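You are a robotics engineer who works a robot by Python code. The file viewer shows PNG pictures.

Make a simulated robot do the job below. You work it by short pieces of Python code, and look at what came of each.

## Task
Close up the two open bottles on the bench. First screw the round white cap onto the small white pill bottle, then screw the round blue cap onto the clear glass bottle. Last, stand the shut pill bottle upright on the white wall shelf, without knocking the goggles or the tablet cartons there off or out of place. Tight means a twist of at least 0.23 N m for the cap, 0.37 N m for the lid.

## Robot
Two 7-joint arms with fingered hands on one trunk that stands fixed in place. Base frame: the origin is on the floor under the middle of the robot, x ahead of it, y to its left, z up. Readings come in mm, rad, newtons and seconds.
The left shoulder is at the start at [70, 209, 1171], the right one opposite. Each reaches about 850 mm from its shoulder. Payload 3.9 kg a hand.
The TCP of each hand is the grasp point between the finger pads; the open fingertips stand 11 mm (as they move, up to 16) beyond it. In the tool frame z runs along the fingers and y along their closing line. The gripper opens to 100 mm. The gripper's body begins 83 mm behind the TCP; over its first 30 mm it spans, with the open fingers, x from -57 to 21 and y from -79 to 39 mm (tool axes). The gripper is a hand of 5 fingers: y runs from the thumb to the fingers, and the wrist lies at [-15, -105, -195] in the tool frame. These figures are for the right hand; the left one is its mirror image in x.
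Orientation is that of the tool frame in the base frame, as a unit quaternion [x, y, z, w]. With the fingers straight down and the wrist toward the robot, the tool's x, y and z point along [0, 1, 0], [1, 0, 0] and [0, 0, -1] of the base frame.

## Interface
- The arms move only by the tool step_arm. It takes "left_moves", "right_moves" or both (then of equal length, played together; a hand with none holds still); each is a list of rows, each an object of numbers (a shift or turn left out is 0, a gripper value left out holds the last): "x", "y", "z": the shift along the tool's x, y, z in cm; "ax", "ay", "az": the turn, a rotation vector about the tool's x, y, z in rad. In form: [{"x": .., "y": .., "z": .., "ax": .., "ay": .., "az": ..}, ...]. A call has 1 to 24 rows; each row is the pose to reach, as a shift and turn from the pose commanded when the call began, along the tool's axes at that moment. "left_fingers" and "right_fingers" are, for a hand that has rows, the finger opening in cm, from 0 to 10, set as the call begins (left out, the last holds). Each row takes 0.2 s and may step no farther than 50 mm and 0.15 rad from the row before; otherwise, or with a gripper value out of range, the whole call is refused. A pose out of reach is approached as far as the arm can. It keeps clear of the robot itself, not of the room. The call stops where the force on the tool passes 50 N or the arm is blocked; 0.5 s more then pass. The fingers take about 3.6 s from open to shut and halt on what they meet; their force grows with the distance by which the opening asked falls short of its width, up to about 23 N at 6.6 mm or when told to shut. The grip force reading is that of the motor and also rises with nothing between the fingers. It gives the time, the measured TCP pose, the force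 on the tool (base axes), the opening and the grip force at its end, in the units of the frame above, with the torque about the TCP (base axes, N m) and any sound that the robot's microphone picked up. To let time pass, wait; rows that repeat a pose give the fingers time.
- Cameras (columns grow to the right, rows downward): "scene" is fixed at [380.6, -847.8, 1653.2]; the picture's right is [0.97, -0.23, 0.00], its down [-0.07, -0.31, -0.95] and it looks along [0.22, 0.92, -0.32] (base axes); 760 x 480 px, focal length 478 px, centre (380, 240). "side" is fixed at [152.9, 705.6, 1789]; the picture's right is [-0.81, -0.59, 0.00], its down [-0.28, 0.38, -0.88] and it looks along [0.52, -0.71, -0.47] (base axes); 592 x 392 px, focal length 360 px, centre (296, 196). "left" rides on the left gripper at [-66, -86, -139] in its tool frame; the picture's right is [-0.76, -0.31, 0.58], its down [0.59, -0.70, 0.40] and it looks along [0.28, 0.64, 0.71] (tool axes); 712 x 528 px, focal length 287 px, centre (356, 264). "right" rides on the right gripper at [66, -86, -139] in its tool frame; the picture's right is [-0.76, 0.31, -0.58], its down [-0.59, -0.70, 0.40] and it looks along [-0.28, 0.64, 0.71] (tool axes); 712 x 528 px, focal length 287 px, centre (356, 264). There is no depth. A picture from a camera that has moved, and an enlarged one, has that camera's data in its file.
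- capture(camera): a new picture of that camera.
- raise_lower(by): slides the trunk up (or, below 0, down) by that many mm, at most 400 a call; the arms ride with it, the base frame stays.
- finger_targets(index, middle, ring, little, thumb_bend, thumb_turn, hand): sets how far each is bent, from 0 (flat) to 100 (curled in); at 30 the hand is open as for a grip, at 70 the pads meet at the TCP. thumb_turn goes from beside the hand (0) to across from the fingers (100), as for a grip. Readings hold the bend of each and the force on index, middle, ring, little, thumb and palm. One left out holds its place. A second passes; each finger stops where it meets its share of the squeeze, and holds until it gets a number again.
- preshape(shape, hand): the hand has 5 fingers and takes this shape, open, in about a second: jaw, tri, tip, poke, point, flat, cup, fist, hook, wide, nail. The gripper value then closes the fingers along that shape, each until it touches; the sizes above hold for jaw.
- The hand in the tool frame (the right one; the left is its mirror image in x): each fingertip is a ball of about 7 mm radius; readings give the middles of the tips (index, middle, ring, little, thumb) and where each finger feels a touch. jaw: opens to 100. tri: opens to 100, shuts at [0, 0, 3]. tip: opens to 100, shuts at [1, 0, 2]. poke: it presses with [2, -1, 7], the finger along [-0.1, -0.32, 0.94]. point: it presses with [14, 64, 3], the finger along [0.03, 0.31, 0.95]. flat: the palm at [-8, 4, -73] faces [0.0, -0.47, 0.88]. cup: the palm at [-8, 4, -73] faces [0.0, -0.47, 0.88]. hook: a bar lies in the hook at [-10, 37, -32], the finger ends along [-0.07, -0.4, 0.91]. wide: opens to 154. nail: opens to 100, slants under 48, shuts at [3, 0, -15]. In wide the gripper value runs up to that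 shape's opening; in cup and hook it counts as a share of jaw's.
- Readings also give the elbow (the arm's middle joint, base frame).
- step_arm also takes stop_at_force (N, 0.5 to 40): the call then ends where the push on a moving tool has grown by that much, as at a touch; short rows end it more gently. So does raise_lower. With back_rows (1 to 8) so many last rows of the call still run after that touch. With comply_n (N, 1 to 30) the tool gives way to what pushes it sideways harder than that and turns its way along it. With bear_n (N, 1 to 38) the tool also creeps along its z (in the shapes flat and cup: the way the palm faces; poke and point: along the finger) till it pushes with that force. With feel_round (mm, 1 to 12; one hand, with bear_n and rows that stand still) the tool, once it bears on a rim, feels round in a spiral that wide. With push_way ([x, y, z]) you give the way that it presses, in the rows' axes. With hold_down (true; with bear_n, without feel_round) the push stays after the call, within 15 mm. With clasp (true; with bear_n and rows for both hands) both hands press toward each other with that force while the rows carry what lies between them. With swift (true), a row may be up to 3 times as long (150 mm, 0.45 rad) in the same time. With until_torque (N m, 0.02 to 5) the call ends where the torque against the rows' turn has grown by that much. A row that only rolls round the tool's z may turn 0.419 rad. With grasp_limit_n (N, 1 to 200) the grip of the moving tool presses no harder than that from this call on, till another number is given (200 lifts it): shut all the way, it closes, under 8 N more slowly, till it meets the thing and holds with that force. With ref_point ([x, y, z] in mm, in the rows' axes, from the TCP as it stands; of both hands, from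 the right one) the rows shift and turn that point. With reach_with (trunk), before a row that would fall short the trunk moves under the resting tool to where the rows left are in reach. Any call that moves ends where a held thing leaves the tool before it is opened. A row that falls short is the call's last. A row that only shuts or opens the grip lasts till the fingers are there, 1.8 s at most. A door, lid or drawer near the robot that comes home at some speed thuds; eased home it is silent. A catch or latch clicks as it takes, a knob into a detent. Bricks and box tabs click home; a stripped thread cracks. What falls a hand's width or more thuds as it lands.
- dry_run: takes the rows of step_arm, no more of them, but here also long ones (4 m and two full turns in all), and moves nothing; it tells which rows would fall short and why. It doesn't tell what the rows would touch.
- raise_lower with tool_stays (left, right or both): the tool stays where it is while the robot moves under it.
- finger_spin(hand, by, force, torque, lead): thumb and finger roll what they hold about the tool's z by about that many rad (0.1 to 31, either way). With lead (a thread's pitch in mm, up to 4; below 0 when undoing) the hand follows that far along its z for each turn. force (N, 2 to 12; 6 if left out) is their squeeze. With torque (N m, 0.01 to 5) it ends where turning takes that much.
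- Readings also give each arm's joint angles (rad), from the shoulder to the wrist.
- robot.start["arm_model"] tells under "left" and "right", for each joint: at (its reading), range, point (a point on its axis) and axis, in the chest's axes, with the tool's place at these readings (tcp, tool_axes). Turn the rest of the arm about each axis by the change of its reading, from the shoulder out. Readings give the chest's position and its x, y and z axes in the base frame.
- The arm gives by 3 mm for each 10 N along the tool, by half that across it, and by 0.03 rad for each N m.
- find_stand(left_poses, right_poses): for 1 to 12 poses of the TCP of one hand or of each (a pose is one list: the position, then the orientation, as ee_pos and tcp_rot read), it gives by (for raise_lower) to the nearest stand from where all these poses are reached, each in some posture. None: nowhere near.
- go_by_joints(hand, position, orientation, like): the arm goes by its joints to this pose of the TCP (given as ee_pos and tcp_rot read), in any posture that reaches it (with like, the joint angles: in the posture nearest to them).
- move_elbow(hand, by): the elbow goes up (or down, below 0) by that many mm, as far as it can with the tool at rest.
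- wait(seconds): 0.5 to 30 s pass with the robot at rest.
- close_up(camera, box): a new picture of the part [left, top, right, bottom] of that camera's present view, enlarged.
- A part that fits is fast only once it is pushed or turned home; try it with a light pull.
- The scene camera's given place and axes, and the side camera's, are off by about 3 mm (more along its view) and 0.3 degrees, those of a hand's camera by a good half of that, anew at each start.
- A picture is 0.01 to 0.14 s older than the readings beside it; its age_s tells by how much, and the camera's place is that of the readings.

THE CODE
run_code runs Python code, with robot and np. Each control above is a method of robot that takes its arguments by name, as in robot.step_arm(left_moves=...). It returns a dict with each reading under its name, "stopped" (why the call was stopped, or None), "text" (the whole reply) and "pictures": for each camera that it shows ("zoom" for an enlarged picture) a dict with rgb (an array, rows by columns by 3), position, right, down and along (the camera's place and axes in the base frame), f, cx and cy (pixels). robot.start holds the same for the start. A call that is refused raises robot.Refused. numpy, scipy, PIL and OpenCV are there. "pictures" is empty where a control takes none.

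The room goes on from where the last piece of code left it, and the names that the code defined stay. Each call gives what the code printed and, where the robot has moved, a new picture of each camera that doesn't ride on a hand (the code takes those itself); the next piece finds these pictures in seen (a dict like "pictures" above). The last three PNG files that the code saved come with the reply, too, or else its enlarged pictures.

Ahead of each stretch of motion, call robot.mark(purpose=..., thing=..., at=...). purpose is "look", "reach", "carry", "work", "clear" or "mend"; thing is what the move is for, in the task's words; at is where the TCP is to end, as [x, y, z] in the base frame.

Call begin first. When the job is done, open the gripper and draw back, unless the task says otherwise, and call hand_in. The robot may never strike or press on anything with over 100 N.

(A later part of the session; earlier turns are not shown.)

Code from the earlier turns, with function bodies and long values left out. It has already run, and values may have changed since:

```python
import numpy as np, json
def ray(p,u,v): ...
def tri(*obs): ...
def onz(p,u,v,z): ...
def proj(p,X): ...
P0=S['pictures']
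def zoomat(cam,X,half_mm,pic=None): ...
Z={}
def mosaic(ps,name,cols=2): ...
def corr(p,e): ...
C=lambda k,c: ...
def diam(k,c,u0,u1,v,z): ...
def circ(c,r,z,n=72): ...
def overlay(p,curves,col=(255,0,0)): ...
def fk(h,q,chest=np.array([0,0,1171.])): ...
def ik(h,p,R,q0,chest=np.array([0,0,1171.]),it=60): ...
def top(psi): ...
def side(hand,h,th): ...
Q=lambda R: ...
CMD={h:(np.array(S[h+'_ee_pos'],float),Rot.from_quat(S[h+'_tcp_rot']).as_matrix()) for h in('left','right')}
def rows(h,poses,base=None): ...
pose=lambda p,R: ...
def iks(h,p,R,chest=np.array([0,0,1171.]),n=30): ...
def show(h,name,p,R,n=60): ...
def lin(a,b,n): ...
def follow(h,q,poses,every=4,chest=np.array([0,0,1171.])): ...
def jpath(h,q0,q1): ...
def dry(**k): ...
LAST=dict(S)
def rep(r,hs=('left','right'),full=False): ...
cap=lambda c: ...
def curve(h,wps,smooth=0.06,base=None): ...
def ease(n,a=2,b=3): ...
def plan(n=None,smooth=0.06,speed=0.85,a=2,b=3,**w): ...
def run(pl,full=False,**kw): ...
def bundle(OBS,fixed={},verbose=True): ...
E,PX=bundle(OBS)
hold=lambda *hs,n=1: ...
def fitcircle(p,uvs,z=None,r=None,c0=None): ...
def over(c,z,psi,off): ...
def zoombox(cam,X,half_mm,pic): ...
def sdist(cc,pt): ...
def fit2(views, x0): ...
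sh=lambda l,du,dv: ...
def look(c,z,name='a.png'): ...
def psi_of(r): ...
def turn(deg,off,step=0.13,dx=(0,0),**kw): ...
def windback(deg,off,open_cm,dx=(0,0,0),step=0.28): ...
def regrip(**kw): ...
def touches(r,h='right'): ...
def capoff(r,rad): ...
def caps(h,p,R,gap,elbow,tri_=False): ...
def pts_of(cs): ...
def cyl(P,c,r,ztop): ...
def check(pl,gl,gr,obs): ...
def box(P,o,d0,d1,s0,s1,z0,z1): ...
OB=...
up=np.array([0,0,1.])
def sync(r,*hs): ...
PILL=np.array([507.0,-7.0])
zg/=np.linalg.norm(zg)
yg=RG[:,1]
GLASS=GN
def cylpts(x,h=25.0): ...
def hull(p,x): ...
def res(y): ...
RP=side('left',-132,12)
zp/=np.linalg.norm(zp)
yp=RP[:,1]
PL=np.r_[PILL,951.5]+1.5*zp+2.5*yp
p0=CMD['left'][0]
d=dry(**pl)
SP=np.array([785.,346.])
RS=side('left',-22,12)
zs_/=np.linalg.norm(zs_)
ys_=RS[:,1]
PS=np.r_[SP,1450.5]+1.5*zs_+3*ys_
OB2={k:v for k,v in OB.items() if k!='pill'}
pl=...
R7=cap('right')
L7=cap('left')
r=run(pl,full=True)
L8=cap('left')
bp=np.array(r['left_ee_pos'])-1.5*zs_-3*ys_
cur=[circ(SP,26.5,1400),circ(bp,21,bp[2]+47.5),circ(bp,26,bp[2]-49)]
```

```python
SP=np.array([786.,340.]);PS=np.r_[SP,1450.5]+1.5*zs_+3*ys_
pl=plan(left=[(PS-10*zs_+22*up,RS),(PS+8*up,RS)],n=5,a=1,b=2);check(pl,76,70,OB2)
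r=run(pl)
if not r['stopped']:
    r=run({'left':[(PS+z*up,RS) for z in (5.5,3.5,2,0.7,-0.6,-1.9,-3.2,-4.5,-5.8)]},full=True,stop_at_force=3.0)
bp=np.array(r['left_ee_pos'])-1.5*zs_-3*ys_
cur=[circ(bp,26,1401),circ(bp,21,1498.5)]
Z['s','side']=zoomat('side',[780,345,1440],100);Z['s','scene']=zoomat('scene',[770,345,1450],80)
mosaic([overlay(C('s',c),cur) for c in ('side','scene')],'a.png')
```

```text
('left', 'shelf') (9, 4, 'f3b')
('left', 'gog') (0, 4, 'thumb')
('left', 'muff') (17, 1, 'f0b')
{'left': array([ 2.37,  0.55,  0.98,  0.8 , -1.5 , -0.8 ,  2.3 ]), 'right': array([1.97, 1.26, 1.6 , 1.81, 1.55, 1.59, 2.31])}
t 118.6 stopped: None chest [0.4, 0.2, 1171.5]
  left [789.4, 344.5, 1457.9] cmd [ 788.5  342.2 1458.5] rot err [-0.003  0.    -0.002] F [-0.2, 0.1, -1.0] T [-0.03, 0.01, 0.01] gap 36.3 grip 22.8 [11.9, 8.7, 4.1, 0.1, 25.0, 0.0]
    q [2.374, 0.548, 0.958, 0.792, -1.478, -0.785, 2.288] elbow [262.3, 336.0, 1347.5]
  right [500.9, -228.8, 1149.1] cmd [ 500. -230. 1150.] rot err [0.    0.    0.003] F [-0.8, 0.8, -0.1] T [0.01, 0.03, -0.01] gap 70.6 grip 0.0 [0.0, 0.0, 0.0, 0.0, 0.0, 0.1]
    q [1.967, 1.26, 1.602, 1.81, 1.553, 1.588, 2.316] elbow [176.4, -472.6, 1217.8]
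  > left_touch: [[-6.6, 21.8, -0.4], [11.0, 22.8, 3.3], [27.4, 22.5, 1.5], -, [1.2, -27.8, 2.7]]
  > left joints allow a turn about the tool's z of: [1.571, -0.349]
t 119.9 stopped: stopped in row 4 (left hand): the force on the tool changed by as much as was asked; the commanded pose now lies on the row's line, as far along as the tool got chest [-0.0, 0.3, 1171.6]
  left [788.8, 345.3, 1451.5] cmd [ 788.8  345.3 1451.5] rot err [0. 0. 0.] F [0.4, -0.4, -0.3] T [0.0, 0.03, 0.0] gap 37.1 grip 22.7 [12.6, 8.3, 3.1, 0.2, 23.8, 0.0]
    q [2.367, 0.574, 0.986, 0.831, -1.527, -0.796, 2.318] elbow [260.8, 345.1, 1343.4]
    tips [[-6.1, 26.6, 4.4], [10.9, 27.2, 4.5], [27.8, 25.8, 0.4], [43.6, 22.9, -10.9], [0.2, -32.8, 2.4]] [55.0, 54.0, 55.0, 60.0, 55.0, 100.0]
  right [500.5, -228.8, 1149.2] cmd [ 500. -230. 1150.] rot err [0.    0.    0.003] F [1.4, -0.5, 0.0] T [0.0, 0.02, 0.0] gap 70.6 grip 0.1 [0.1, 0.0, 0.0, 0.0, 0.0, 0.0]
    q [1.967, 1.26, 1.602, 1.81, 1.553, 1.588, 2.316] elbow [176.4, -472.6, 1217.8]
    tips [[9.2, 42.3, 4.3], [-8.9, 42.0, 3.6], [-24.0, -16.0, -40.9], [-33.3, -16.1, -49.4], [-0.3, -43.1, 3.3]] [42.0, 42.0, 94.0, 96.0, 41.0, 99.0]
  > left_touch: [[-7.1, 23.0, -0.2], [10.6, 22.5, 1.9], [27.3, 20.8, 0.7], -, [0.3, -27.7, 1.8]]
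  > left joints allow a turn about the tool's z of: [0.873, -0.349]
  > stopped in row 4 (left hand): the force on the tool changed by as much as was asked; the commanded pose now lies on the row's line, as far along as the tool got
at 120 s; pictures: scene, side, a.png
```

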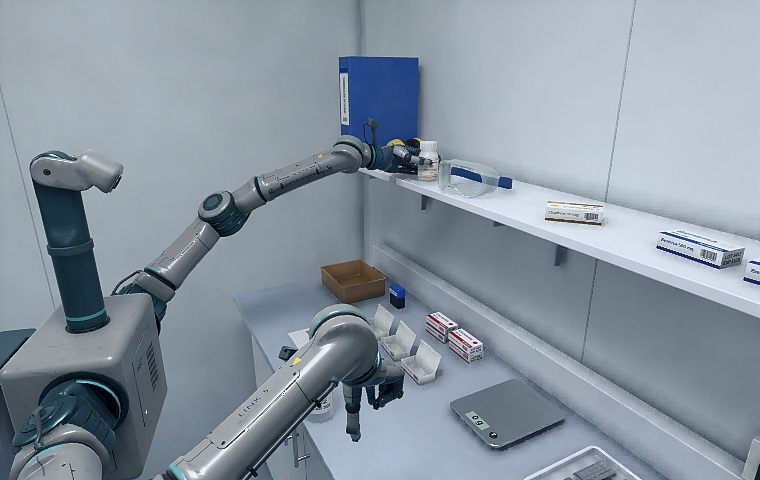

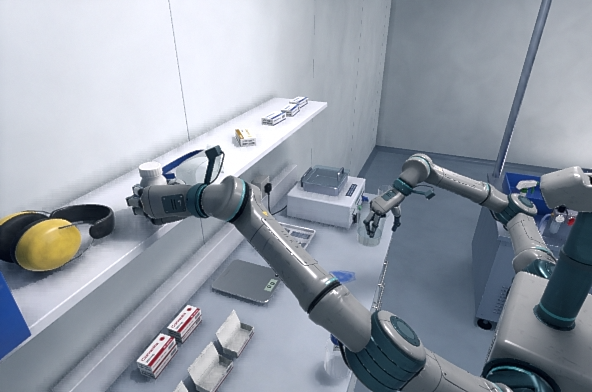

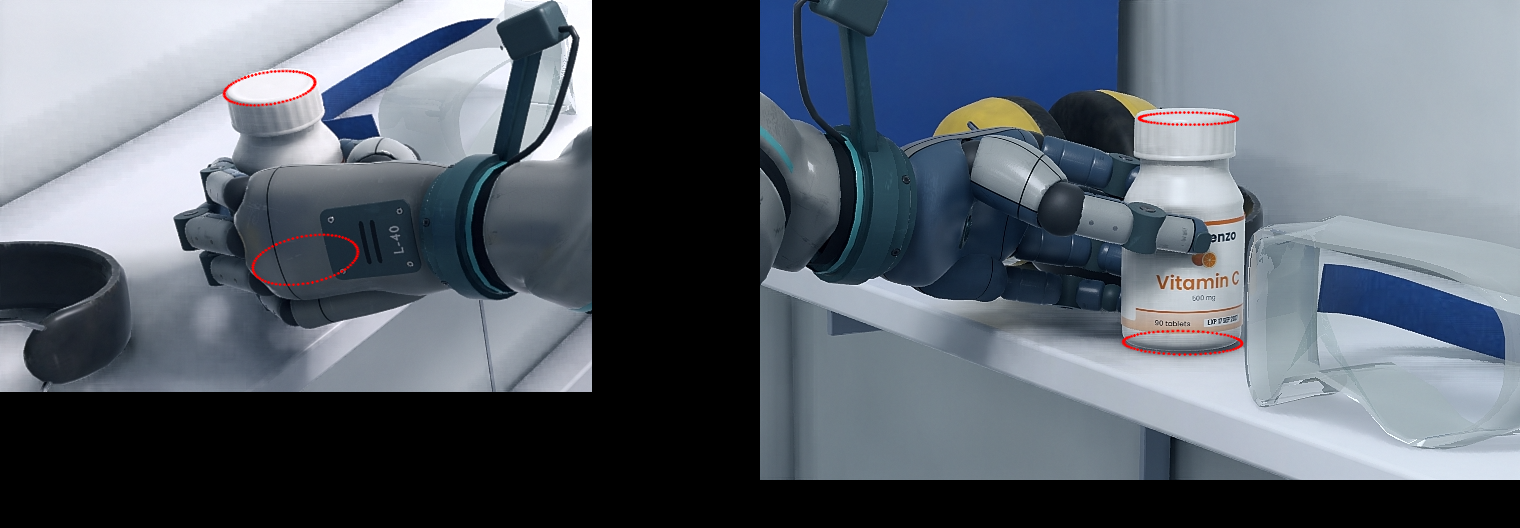

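```python
robot.mark(purpose='clear',thing='shut pill bottle',at=[610,400,1440])
p=CMD['left'][0];CMD['left']=(p,RS)
r=run({'left':[(p-1.3*up,RS)]*6},full=True,left_fingers=7.4)
Z['s','side']=zoomat('side',[780,345,1440],100);Z['s','scene']=zoomat('scene',[770,345,1450],80);L9=cap('left')
mosaic([overlay(C('s',c),cur) for c in ('side','scene')]+[L9],'a.png')
```

```text
t 121.1 stopped: None chest [0.1, 0.3, 1171.6]
  left [788.0, 344.2, 1451.8] cmd [ 788.8  345.3 1450.2] rot err [-0.003  0.    -0.002] F [-0.2, 0.3, 0.3] T [0.0, 0.01, -0.04] gap 75.2 grip 0.1 [0.0, 0.0, 0.0, 0.0, 0.0, 0.0]
    q [2.368, 0.574, 0.984, 0.833, -1.529, -0.796, 2.323] elbow [257.9, 344.7, 1343.3]
    tips [[-6.2, 44.2, 3.3], [11.9, 44.4, 4.0], [27.0, 45.5, 1.5], [43.6, 43.7, -16.1], [-0.8, -45.4, 2.4]] [40.0, 41.0, 40.0, 41.0, 40.0, 99.0]
  right [500.7, -228.8, 1149.2] cmd [ 500. -230. 1150.] rot err [0.    0.    0.003] F [-0.1, -0.6, 0.4] T [-0.05, 0.01, 0.01] gap 70.6 grip 0.1 [0.0, 0.0, 0.0, 0.0, 0.0, 0.1]
    q [1.967, 1.26, 1.602, 1.81, 1.553, 1.587, 2.316] elbow [176.4, -472.6, 1217.8]
    tips [[9.2, 42.3, 4.3], [-8.9, 42.0, 3.6], [-24.0, -16.0, -40.9], [-33.3, -16.1, -49.4], [-0.3, -43.1, 3.3]] [42.0, 42.0, 94.0, 96.0, 41.0, 99.0]
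  > left_mean force: [-0.12, 0.13, 0.26]
  > right_mean force: [0.11, -0.14, 0.09]
  > left joints allow a turn about the tool's z of: [0.873, -0.349]
at 121 s; pictures: scene, side, a.png
```

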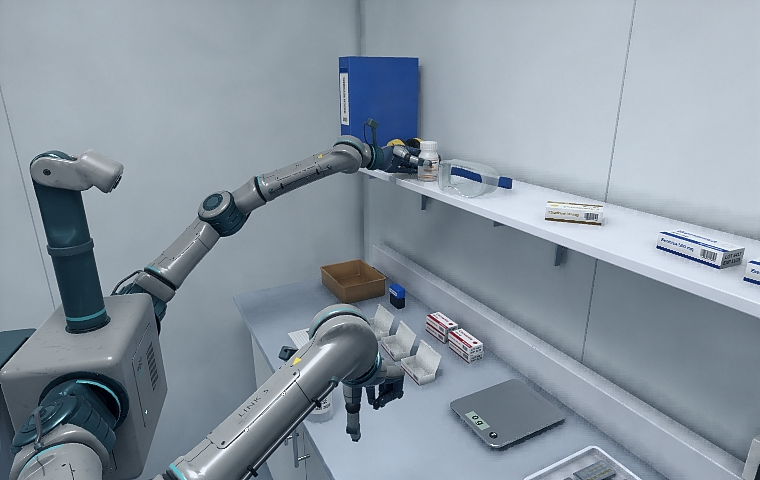

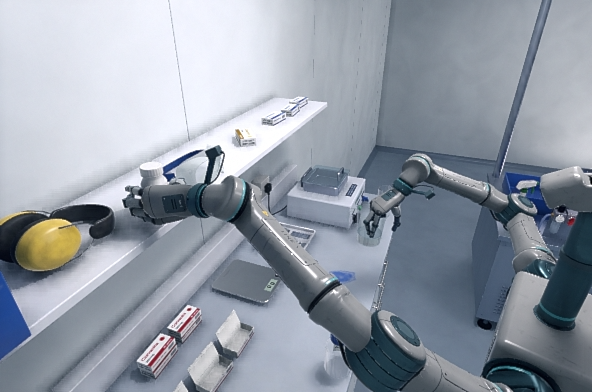

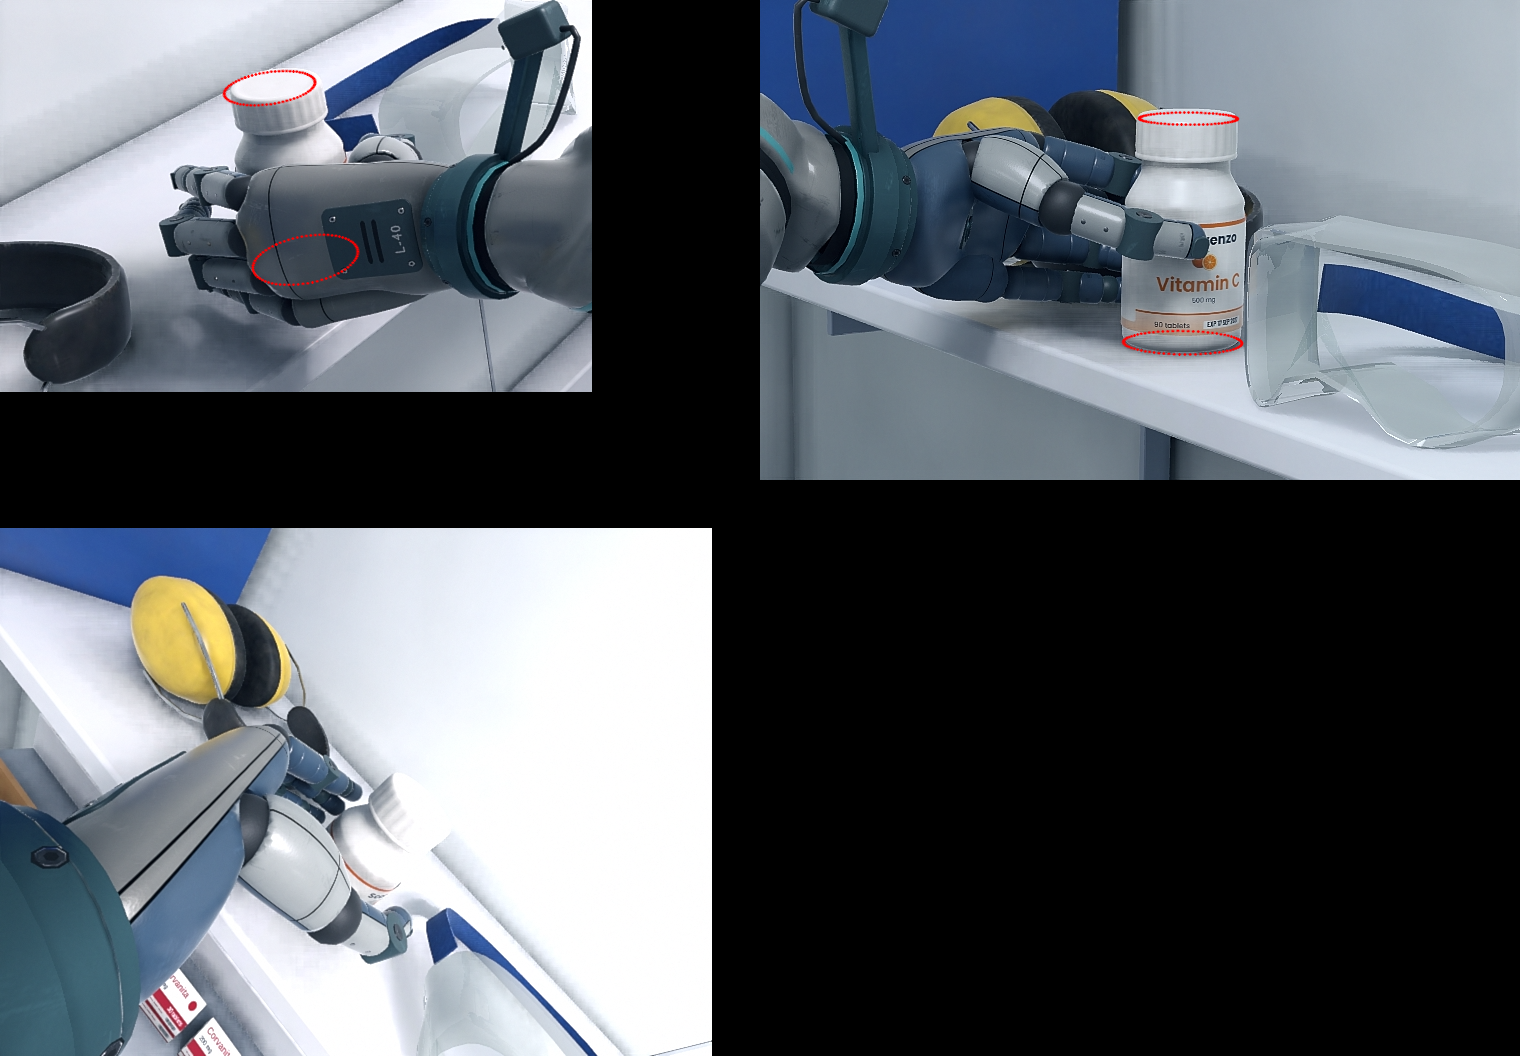

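```python
p=CMD['left'][0]
pl=plan(left=[(p-30*zs_+7*up-3*ys_,RS),(p-95*zs_+14*up-4*ys_,RS),([610,370,1455],side('left',-28,12))],n=9)
d=dry(**pl)
if 'every row is in reach' in d['text']:
    robot.mark(purpose='clear',thing='shut pill bottle',at=[610,370,1455])
    r=run(pl)
L9=cap('left');R9=cap('right')
mosaic([zoomat('scene',[790,300,1450],100),zoomat('side',[790,340,1440],130),zoomat('left',[786,338,1450],80,L9),zoomat('right',[*GLASS,975],100,R9)],'a.png')
mosaic([P0['scene'],cap('scene'),P0['side'],cap('side')],'b.png')
```

```text
every row is in reach
t 123.3 stopped: None chest [0.7, 0.1, 1170.5]
  left [611.9, 368.8, 1457.3] cmd [ 610.  370. 1455.] rot err [-0.     0.002  0.002] F [0.1, -0.1, 0.3] T [0.0, -0.01, -0.03] gap 75.2 grip 0.1 [0.0, 0.1, 0.0, 0.1, 0.0, 0.0]
    q [2.67, 1.201, 1.169, 1.621, -1.606, -1.161, 2.398] elbow [139.5, 465.6, 1283.1]
  right [500.5, -228.9, 1149.2] cmd [ 500. -230. 1150.] rot err [0.    0.    0.003] F [0.5, -0.1, 0.1] T [0.01, 0.01, -0.03] gap 70.6 grip 0.2 [0.0, 0.1, 0.0, 0.1, 0.0, 0.1]
    q [1.969, 1.258, 1.602, 1.808, 1.553, 1.59, 2.314] elbow [176.4, -472.6, 1217.8]
  > left joints allow a turn about the tool's z of: [1.047, -1.222]
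at 123 s; pictures: scene, side, a.png, b.png
```

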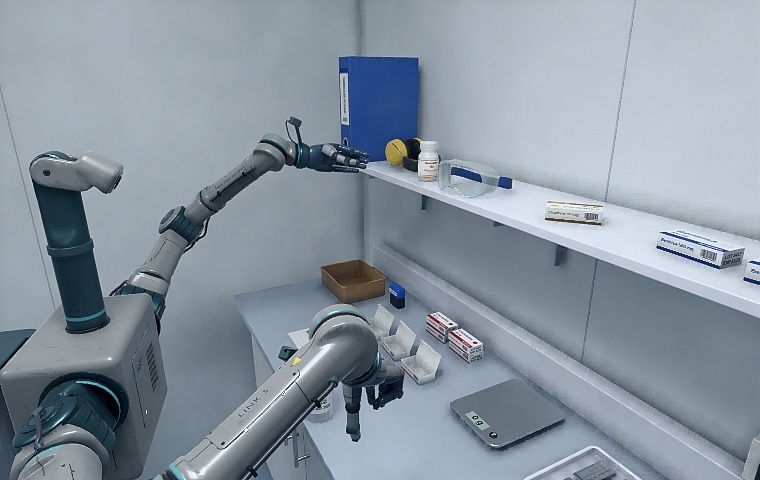

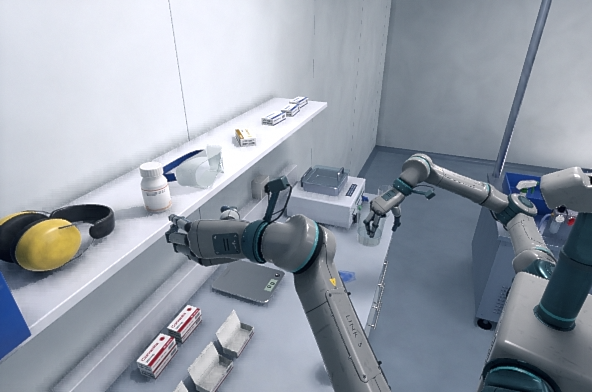

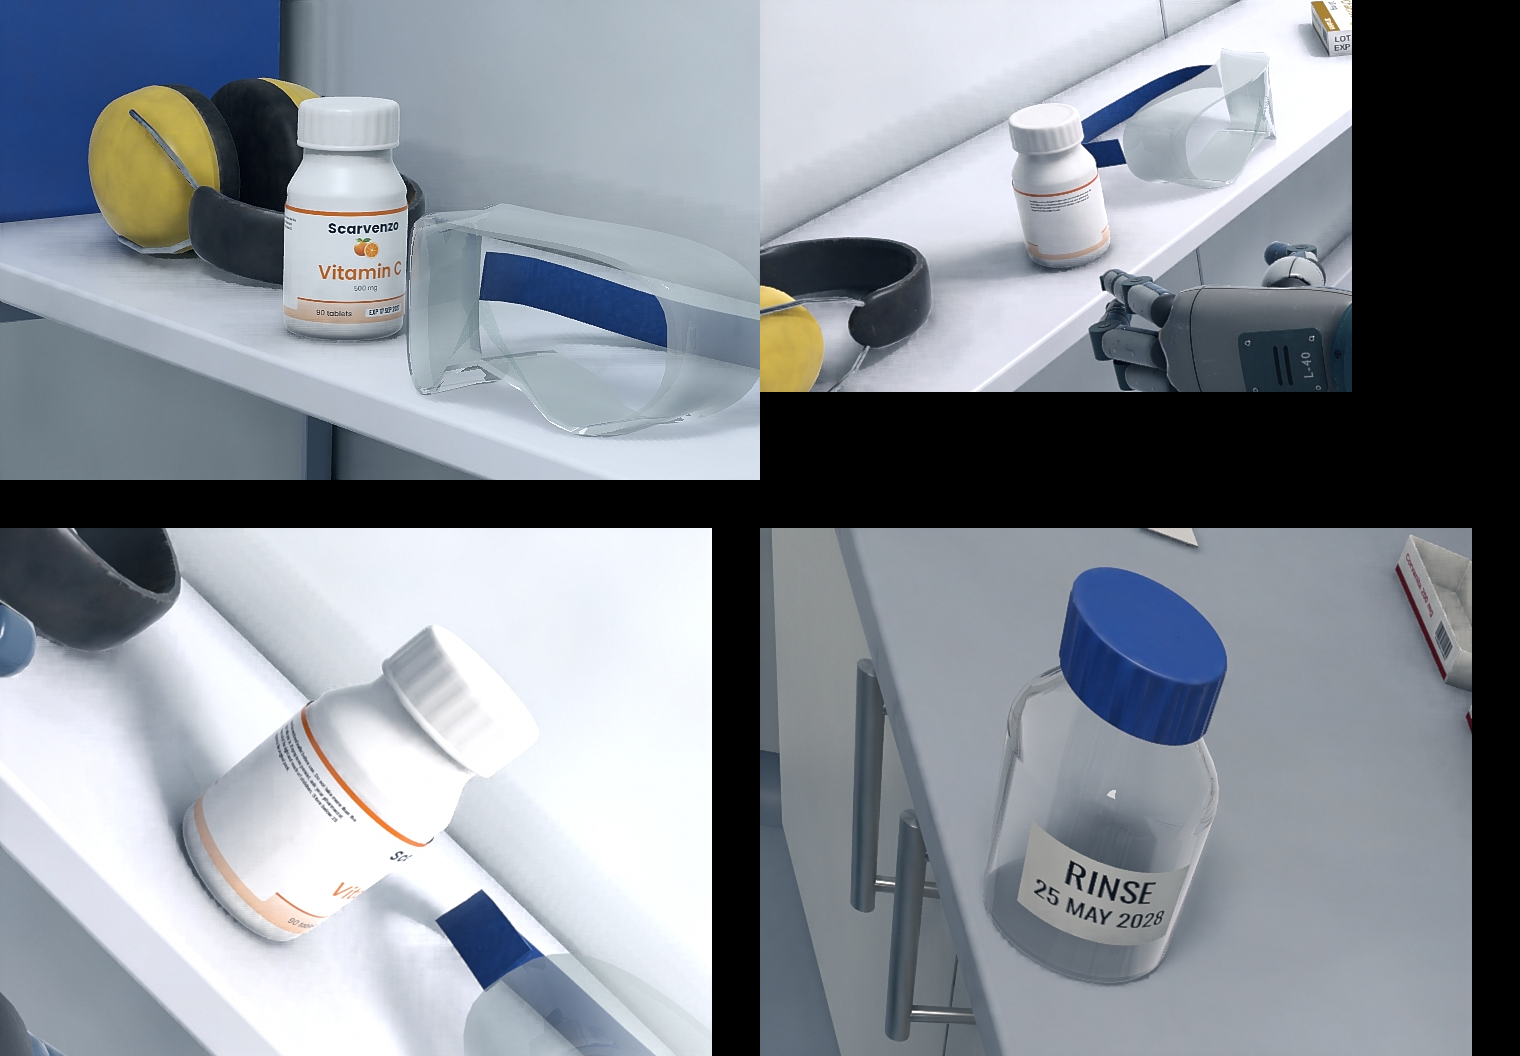

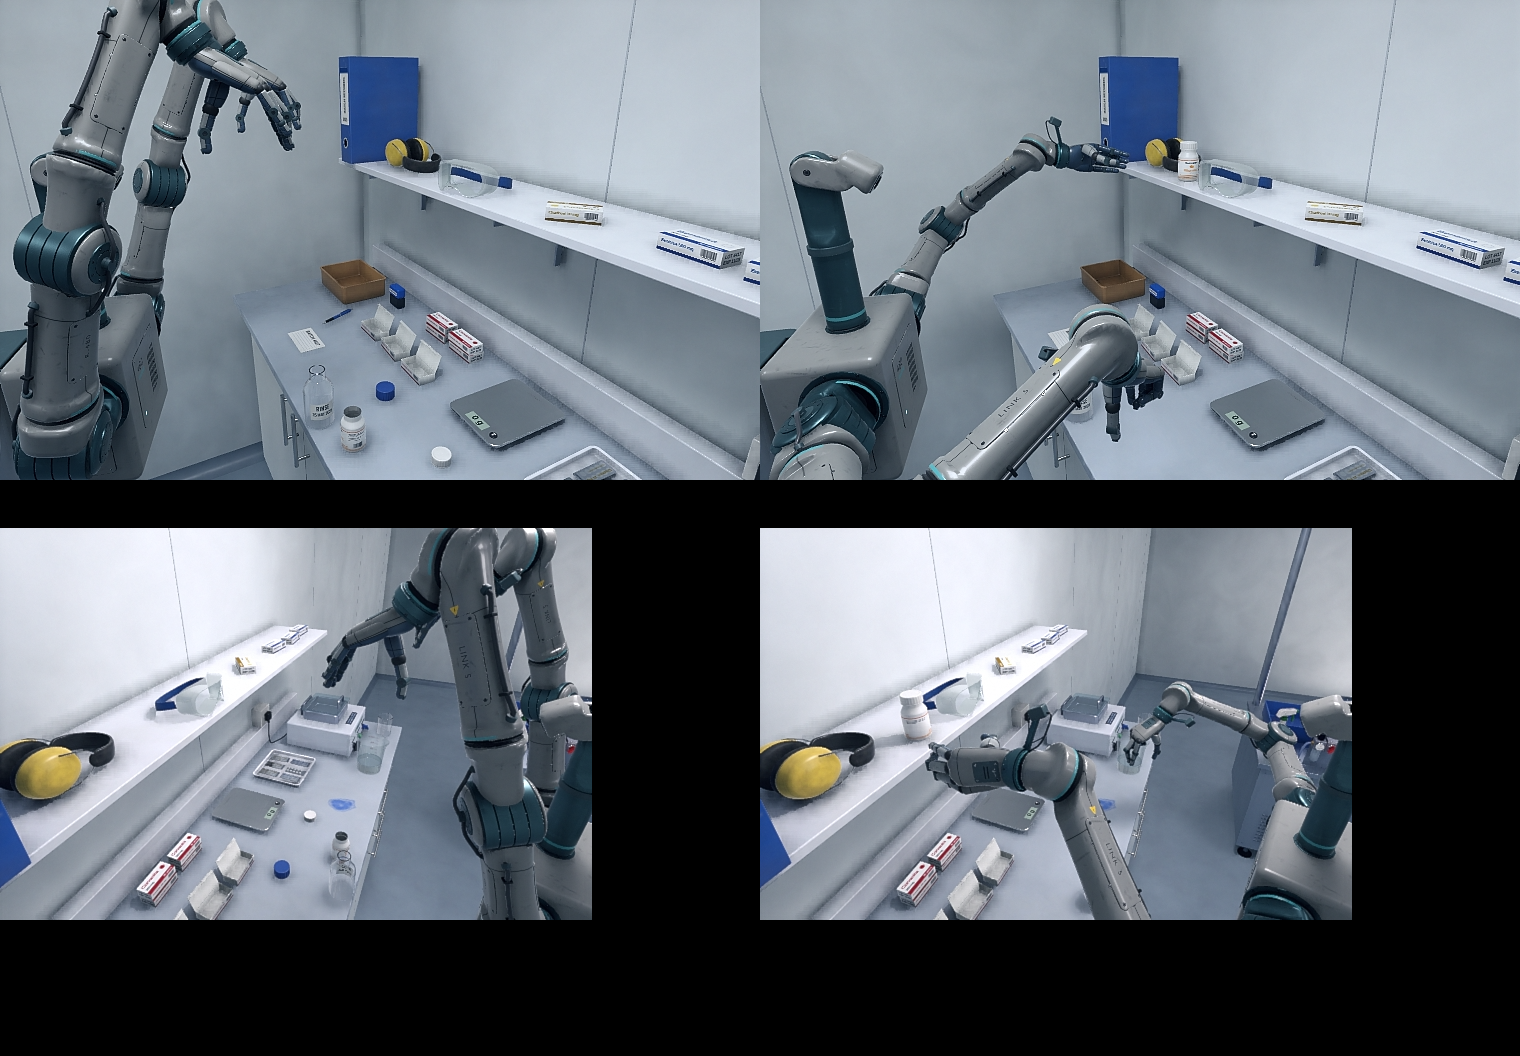

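Request:
hand_in()

```text
Handed in.
```

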